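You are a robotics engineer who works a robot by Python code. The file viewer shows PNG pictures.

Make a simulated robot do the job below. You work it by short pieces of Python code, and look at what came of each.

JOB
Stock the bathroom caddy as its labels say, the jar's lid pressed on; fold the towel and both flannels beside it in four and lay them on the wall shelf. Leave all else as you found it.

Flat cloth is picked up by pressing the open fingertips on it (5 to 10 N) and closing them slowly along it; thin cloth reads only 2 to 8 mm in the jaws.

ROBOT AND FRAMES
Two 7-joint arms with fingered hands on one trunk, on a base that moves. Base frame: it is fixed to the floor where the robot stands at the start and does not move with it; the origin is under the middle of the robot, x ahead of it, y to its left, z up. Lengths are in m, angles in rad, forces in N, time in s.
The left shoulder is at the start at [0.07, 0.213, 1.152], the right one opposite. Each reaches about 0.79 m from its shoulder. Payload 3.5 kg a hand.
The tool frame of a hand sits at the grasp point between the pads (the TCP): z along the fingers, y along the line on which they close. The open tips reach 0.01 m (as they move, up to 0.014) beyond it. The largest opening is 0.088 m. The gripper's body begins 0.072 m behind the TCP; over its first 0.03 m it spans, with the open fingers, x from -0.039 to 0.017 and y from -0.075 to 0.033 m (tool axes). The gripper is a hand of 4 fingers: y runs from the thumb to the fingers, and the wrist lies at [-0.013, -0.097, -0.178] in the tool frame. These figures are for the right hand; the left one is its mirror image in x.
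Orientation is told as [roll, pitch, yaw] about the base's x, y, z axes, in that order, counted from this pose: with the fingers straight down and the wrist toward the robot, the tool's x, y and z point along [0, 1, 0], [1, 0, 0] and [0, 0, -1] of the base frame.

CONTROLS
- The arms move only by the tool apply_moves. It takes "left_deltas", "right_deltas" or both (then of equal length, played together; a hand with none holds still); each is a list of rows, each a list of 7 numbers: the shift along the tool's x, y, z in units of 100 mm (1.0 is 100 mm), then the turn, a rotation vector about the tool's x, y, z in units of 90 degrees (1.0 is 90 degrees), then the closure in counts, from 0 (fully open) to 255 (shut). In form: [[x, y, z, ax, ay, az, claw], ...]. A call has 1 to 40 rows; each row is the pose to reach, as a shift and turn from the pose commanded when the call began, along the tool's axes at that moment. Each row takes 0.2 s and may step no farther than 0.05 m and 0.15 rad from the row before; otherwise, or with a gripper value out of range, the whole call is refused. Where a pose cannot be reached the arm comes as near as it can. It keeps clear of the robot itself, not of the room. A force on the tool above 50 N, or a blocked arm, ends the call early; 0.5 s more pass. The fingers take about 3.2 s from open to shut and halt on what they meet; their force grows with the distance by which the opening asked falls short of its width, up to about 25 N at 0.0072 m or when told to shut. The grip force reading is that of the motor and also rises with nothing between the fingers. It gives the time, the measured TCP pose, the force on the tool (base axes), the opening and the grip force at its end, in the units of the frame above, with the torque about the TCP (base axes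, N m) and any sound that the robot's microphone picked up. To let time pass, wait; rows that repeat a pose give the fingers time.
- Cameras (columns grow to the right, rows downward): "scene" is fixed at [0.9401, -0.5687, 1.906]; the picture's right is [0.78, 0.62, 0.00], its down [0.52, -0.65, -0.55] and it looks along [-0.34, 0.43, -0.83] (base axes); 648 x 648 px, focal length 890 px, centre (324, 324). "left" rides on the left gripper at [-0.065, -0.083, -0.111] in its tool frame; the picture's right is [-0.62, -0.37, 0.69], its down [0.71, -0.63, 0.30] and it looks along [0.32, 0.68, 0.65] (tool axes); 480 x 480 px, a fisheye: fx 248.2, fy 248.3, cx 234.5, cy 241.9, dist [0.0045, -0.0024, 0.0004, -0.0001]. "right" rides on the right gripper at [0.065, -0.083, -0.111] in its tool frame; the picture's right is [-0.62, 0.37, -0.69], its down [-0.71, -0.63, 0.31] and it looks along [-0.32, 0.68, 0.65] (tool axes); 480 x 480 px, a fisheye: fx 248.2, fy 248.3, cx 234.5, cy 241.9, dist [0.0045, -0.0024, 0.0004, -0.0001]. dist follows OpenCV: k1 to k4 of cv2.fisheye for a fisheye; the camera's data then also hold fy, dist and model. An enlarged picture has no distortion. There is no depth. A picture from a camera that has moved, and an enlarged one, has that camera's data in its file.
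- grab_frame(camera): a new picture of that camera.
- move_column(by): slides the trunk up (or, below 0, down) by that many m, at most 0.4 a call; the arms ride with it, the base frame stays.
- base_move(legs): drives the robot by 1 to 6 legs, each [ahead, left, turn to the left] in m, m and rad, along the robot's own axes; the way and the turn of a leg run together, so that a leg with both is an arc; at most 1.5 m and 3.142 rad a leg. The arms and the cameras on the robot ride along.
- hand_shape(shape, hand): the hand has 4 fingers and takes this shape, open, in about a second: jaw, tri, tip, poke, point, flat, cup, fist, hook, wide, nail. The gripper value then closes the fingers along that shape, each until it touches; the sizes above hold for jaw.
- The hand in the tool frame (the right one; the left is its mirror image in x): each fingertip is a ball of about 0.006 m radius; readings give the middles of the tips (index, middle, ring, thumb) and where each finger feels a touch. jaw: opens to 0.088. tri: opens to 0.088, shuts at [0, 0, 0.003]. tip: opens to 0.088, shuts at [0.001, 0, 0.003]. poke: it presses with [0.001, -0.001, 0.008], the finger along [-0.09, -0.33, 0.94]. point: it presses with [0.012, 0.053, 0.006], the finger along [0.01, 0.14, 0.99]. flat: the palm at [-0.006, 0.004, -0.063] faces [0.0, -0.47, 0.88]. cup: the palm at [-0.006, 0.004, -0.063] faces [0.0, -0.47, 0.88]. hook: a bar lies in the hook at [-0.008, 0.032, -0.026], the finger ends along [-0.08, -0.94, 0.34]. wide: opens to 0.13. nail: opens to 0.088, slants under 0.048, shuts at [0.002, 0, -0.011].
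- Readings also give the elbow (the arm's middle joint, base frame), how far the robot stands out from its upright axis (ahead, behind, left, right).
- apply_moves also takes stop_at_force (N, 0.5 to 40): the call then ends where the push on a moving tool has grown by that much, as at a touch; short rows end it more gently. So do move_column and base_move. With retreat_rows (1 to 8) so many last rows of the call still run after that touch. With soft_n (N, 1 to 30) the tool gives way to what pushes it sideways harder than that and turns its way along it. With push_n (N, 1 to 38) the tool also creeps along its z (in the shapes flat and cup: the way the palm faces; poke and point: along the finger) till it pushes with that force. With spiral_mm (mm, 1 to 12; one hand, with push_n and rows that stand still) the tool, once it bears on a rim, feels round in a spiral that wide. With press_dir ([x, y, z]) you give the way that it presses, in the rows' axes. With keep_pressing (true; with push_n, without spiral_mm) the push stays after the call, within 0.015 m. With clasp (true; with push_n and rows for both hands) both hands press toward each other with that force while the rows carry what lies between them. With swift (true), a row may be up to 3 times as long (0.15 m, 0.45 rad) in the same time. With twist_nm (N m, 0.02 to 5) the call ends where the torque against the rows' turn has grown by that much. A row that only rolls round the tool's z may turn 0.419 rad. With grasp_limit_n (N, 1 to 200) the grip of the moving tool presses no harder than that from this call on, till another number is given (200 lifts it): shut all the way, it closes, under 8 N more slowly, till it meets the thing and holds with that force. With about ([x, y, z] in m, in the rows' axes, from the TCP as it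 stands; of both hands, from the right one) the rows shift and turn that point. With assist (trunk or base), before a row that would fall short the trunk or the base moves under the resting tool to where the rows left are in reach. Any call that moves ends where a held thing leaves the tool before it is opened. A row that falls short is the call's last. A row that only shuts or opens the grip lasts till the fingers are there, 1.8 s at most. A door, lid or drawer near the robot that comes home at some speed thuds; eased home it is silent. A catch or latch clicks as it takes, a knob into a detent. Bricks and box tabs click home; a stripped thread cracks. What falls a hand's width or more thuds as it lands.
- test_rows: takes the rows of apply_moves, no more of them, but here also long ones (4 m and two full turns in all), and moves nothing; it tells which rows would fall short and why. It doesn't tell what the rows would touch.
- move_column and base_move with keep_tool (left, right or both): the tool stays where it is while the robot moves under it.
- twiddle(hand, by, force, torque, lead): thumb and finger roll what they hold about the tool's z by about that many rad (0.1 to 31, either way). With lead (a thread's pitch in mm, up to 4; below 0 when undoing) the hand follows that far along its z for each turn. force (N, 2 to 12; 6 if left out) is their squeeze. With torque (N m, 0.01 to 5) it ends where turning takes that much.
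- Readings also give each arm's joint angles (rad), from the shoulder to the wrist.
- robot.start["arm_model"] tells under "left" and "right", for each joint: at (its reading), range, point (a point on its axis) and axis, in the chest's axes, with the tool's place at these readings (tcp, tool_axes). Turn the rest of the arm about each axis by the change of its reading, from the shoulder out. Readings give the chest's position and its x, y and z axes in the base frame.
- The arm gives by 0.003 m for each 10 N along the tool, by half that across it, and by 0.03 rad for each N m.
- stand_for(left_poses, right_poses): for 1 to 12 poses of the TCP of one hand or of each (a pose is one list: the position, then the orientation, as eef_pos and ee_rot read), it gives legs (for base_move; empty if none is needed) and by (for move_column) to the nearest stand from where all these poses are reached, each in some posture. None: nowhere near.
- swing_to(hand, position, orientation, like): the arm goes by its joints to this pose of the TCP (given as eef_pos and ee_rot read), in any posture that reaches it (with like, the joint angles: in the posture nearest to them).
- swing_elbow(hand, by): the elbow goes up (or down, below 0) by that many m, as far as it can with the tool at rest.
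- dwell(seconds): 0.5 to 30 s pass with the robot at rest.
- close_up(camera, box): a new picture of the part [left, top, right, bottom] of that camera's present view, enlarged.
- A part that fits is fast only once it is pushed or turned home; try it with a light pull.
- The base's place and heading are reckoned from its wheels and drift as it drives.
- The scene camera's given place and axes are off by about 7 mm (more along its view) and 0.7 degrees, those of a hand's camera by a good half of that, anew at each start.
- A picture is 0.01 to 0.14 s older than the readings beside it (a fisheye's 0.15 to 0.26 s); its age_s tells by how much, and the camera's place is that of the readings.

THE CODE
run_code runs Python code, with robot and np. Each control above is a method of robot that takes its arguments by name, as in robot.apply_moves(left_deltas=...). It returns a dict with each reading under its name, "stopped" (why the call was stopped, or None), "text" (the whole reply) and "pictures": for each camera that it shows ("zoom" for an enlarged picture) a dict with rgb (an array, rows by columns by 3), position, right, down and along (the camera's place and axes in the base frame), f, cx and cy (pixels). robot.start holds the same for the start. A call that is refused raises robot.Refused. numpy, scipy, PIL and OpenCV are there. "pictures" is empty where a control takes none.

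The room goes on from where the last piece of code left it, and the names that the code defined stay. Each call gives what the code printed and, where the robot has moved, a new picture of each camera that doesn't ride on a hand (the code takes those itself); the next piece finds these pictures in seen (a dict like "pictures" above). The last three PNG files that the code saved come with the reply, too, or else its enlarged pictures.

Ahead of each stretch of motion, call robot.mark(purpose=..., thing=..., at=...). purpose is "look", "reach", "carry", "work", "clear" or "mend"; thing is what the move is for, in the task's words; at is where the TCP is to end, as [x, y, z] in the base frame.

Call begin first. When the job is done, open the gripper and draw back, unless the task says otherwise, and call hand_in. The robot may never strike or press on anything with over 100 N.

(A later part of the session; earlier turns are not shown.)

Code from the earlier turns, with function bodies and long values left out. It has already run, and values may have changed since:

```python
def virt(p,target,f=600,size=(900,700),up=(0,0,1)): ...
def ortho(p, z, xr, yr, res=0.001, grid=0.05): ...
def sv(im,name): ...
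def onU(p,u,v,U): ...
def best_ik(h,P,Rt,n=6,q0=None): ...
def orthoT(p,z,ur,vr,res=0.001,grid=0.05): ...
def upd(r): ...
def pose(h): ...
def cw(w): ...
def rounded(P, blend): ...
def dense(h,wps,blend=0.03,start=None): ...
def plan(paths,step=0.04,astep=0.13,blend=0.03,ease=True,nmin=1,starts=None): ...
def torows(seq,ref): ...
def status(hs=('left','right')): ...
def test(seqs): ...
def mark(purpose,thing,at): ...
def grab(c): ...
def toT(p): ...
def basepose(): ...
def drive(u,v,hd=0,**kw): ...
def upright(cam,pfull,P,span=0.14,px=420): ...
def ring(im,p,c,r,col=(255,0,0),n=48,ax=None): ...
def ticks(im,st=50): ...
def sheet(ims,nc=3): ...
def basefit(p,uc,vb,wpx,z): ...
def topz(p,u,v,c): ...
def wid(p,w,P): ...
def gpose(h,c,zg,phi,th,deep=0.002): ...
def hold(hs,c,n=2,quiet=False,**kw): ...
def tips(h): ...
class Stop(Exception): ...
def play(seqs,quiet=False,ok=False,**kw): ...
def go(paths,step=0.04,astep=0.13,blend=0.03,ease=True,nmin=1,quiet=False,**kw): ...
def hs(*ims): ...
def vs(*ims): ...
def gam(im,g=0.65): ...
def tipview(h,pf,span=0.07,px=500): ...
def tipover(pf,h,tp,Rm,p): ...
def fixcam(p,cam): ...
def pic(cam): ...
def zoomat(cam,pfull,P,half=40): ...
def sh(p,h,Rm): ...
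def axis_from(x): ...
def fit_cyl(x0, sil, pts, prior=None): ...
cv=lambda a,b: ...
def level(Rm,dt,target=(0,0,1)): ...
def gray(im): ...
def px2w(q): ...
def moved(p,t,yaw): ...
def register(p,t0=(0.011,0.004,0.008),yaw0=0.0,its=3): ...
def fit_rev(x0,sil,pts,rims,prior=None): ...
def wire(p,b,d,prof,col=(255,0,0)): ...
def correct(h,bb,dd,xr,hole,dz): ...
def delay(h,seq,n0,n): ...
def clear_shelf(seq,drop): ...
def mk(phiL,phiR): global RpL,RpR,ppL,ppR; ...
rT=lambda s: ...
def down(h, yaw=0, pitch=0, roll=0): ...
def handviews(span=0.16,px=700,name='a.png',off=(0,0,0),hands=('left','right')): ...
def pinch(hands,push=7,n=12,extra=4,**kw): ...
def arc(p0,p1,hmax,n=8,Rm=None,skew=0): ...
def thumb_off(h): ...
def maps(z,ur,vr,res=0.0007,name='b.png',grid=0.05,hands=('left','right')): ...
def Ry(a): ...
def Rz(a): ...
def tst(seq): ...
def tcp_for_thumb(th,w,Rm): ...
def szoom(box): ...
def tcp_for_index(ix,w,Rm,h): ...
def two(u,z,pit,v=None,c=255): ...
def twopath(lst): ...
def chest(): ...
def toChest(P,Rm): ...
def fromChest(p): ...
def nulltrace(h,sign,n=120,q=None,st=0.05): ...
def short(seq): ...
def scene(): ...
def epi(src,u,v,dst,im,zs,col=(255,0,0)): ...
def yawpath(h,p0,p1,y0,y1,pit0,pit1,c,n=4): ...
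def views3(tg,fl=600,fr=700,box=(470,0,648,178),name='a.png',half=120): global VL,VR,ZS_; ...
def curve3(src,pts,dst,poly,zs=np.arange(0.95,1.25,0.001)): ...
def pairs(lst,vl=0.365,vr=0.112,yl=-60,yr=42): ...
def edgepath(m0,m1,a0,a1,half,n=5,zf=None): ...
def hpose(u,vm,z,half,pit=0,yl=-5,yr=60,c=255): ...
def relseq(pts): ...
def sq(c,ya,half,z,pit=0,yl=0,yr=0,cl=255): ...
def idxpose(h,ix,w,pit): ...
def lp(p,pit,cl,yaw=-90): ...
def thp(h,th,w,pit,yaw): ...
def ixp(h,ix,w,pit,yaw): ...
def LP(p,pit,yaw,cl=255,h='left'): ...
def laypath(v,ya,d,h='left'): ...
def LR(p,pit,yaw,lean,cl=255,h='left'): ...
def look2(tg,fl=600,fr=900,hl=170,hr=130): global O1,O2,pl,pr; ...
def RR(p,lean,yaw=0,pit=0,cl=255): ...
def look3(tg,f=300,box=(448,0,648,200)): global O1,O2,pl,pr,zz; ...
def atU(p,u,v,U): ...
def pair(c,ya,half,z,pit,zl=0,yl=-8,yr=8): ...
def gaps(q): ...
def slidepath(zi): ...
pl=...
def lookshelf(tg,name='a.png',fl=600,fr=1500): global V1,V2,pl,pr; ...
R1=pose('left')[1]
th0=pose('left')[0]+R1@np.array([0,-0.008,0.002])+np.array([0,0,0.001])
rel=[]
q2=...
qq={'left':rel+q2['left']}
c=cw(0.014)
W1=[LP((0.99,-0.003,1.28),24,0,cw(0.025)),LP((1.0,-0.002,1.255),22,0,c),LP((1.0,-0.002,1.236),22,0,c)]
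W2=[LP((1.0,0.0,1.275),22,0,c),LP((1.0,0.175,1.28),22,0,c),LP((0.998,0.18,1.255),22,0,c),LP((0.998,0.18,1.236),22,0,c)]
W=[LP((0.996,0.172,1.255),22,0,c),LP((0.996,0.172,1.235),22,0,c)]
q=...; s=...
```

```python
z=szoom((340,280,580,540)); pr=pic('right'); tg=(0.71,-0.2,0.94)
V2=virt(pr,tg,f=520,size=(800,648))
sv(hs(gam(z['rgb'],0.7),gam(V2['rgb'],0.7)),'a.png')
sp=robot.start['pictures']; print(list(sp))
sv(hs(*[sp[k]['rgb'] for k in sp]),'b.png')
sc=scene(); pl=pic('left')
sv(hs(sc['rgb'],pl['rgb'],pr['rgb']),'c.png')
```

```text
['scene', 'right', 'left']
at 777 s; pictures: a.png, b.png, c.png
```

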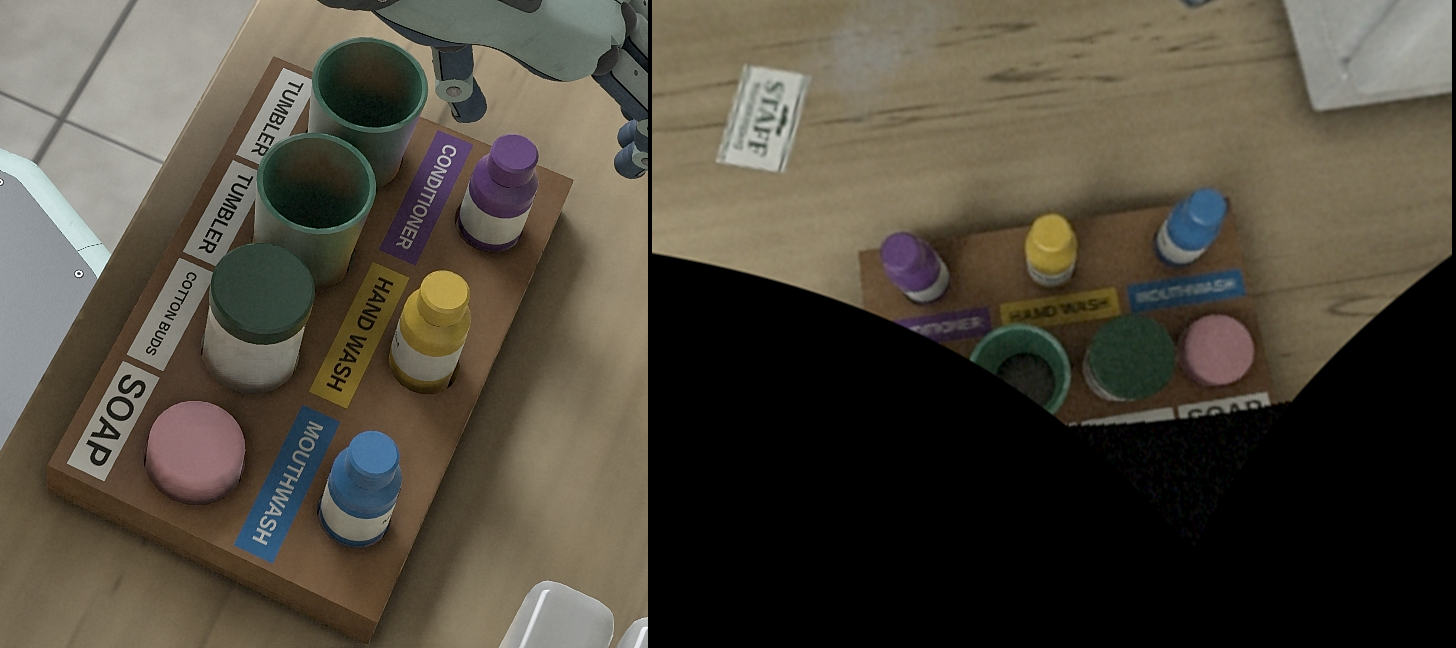

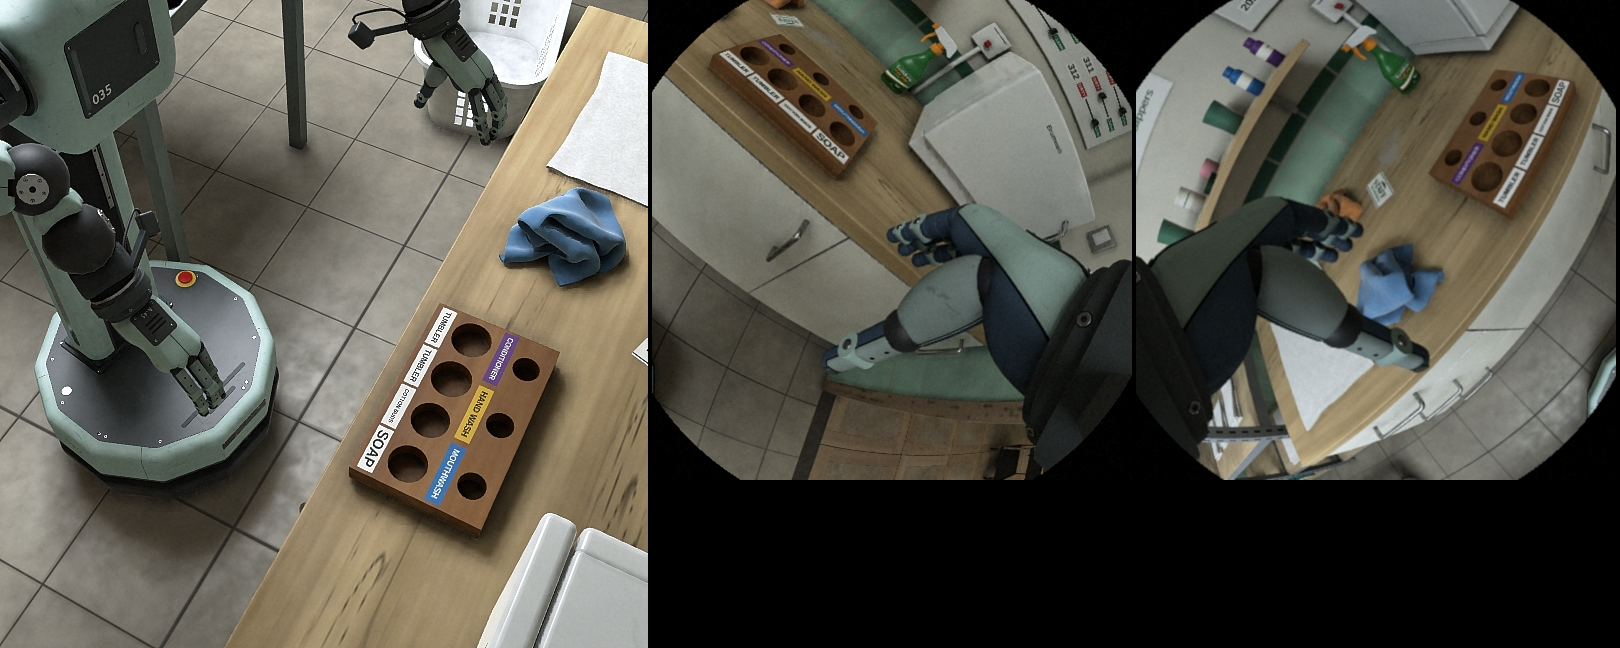

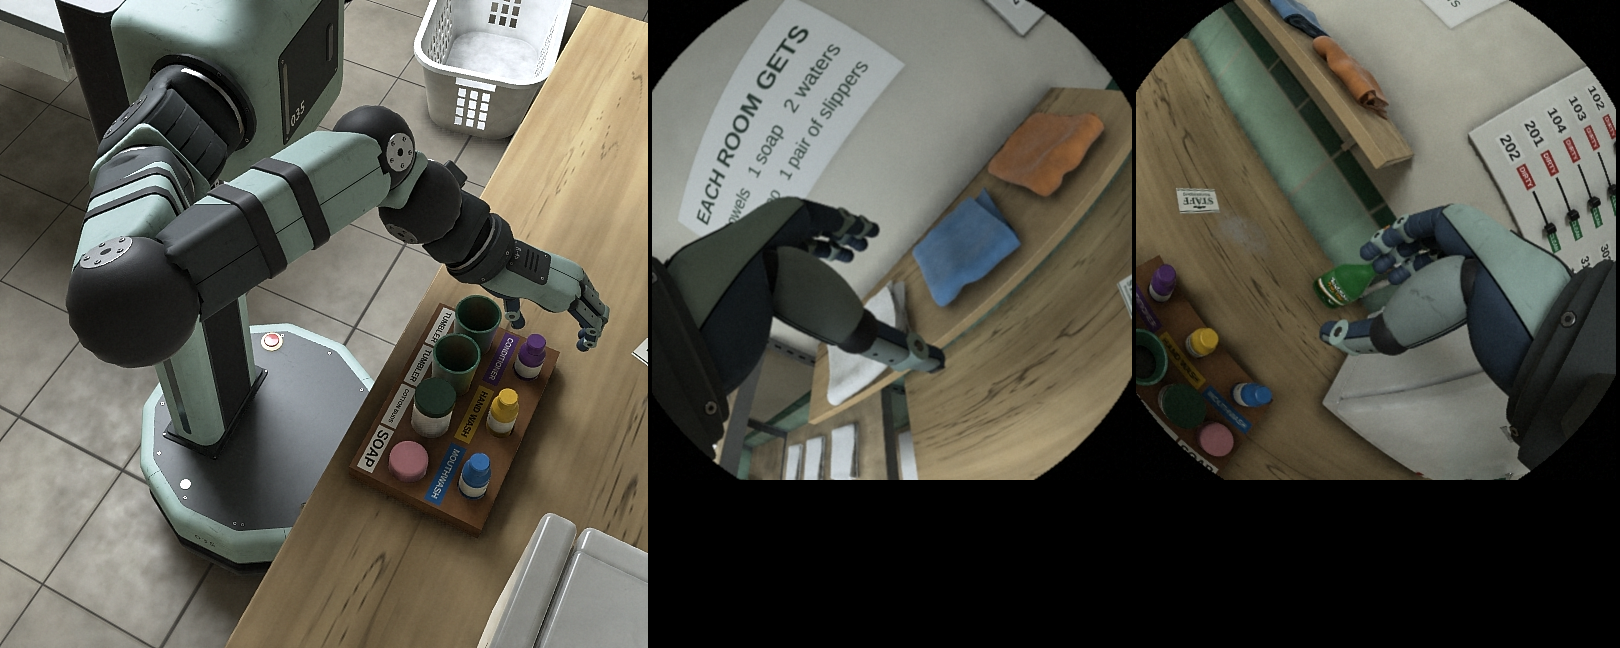

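```python
wl=[LP((0.80,0.19,1.36),20,0,0)]; wr=[LP((0.74,-0.237,1.215),10,10,0,'right')]
q=plan({'left':wl,'right':wr},step=0.02,nmin=5); s=short(q); print(s)
if s=='OK':
    mark('clear','towel and flannels',wl[-1][0]); play(q)
    pl=pic('left'); pr=pic('right')
    V1=virt(zoomat('left',pl,(1.03,0.2,1.225),200),(1.03,0.2,1.225),f=480,size=(1100,500))
    sv(gam(V1['rgb'],0.65),'a.png'); sv(hs(gam(pl['rgb']),gam(pr['rgb'])),'b.png')
```

```text
OK
left joints allow a turn about the tool's z of: [4.189, -1.745]|right joints allow a turn about the tool's z of: [2.793, -3.491]
left p [0.7997 0.1909 1.3599] z [ 0.34  0.   -0.94] y [0.94 0.   0.34] w 0.0819 gf 0.1 F [1.6 0.4 0.1] q [ 2.65  0.88  1.29  1.9   1.35  0.02 -0.55]
right p [ 0.7403 -0.239   1.2151] z [ 0.17  0.03 -0.98] y [0.97 0.17 0.18] w 0.0851 gf 0.1 F [ 0.1 -1.2  0. ] q [ 2.48  0.97  1.25  2.34  1.23  0.1  -0.36]
at 783 s; pictures: scene, a.png, b.png
```

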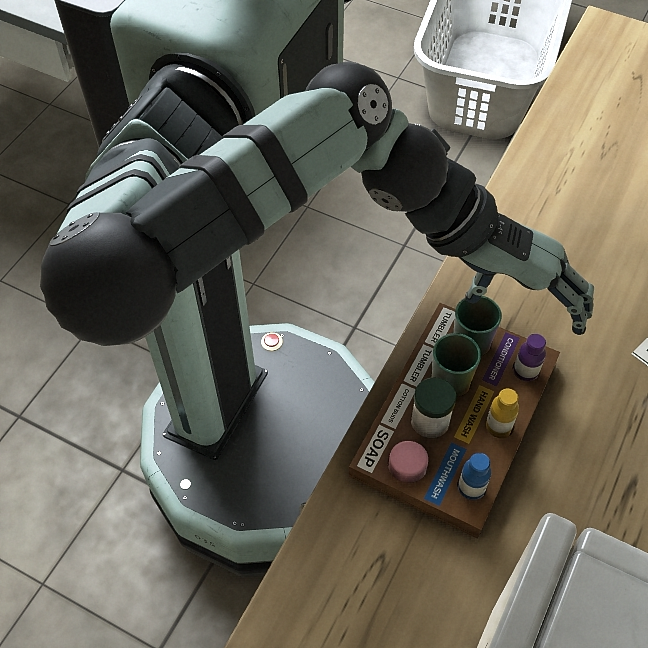

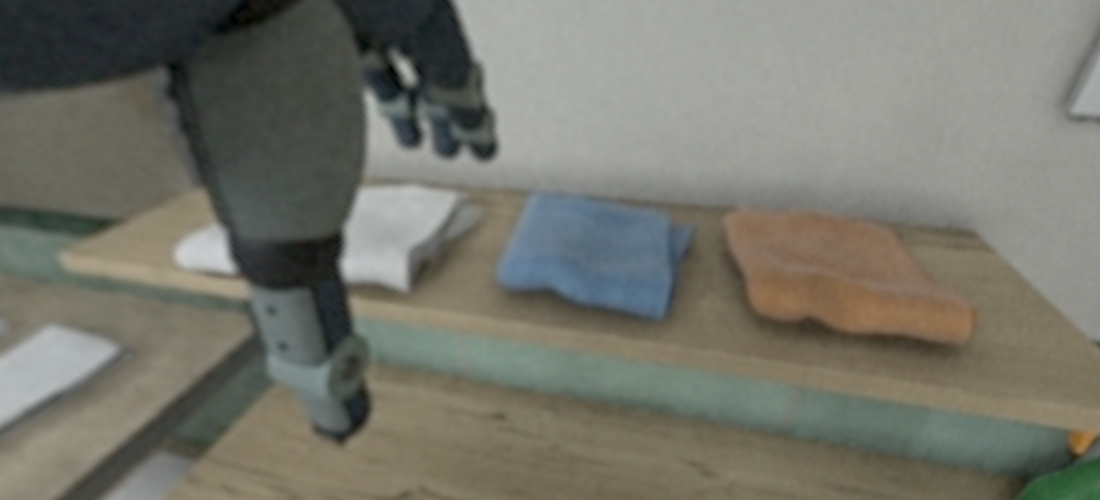

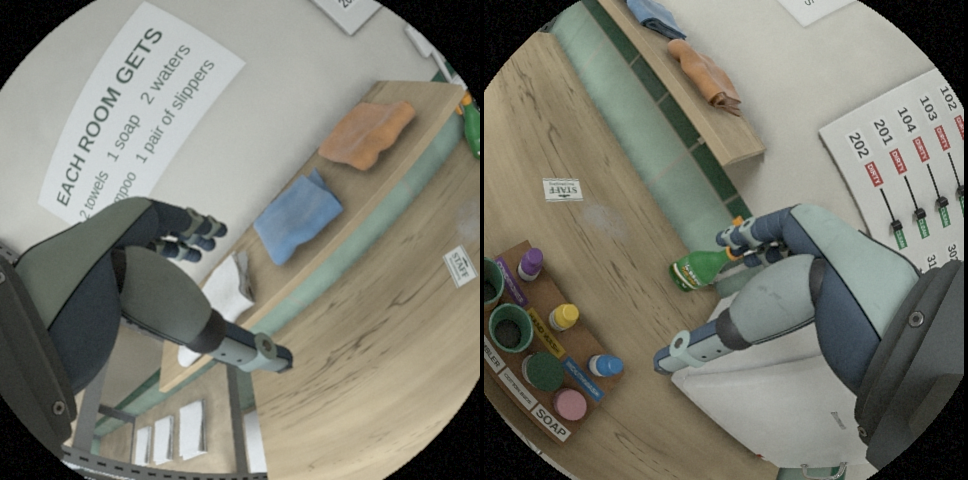

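Request:
hand_in()

```text
Handed in.
```

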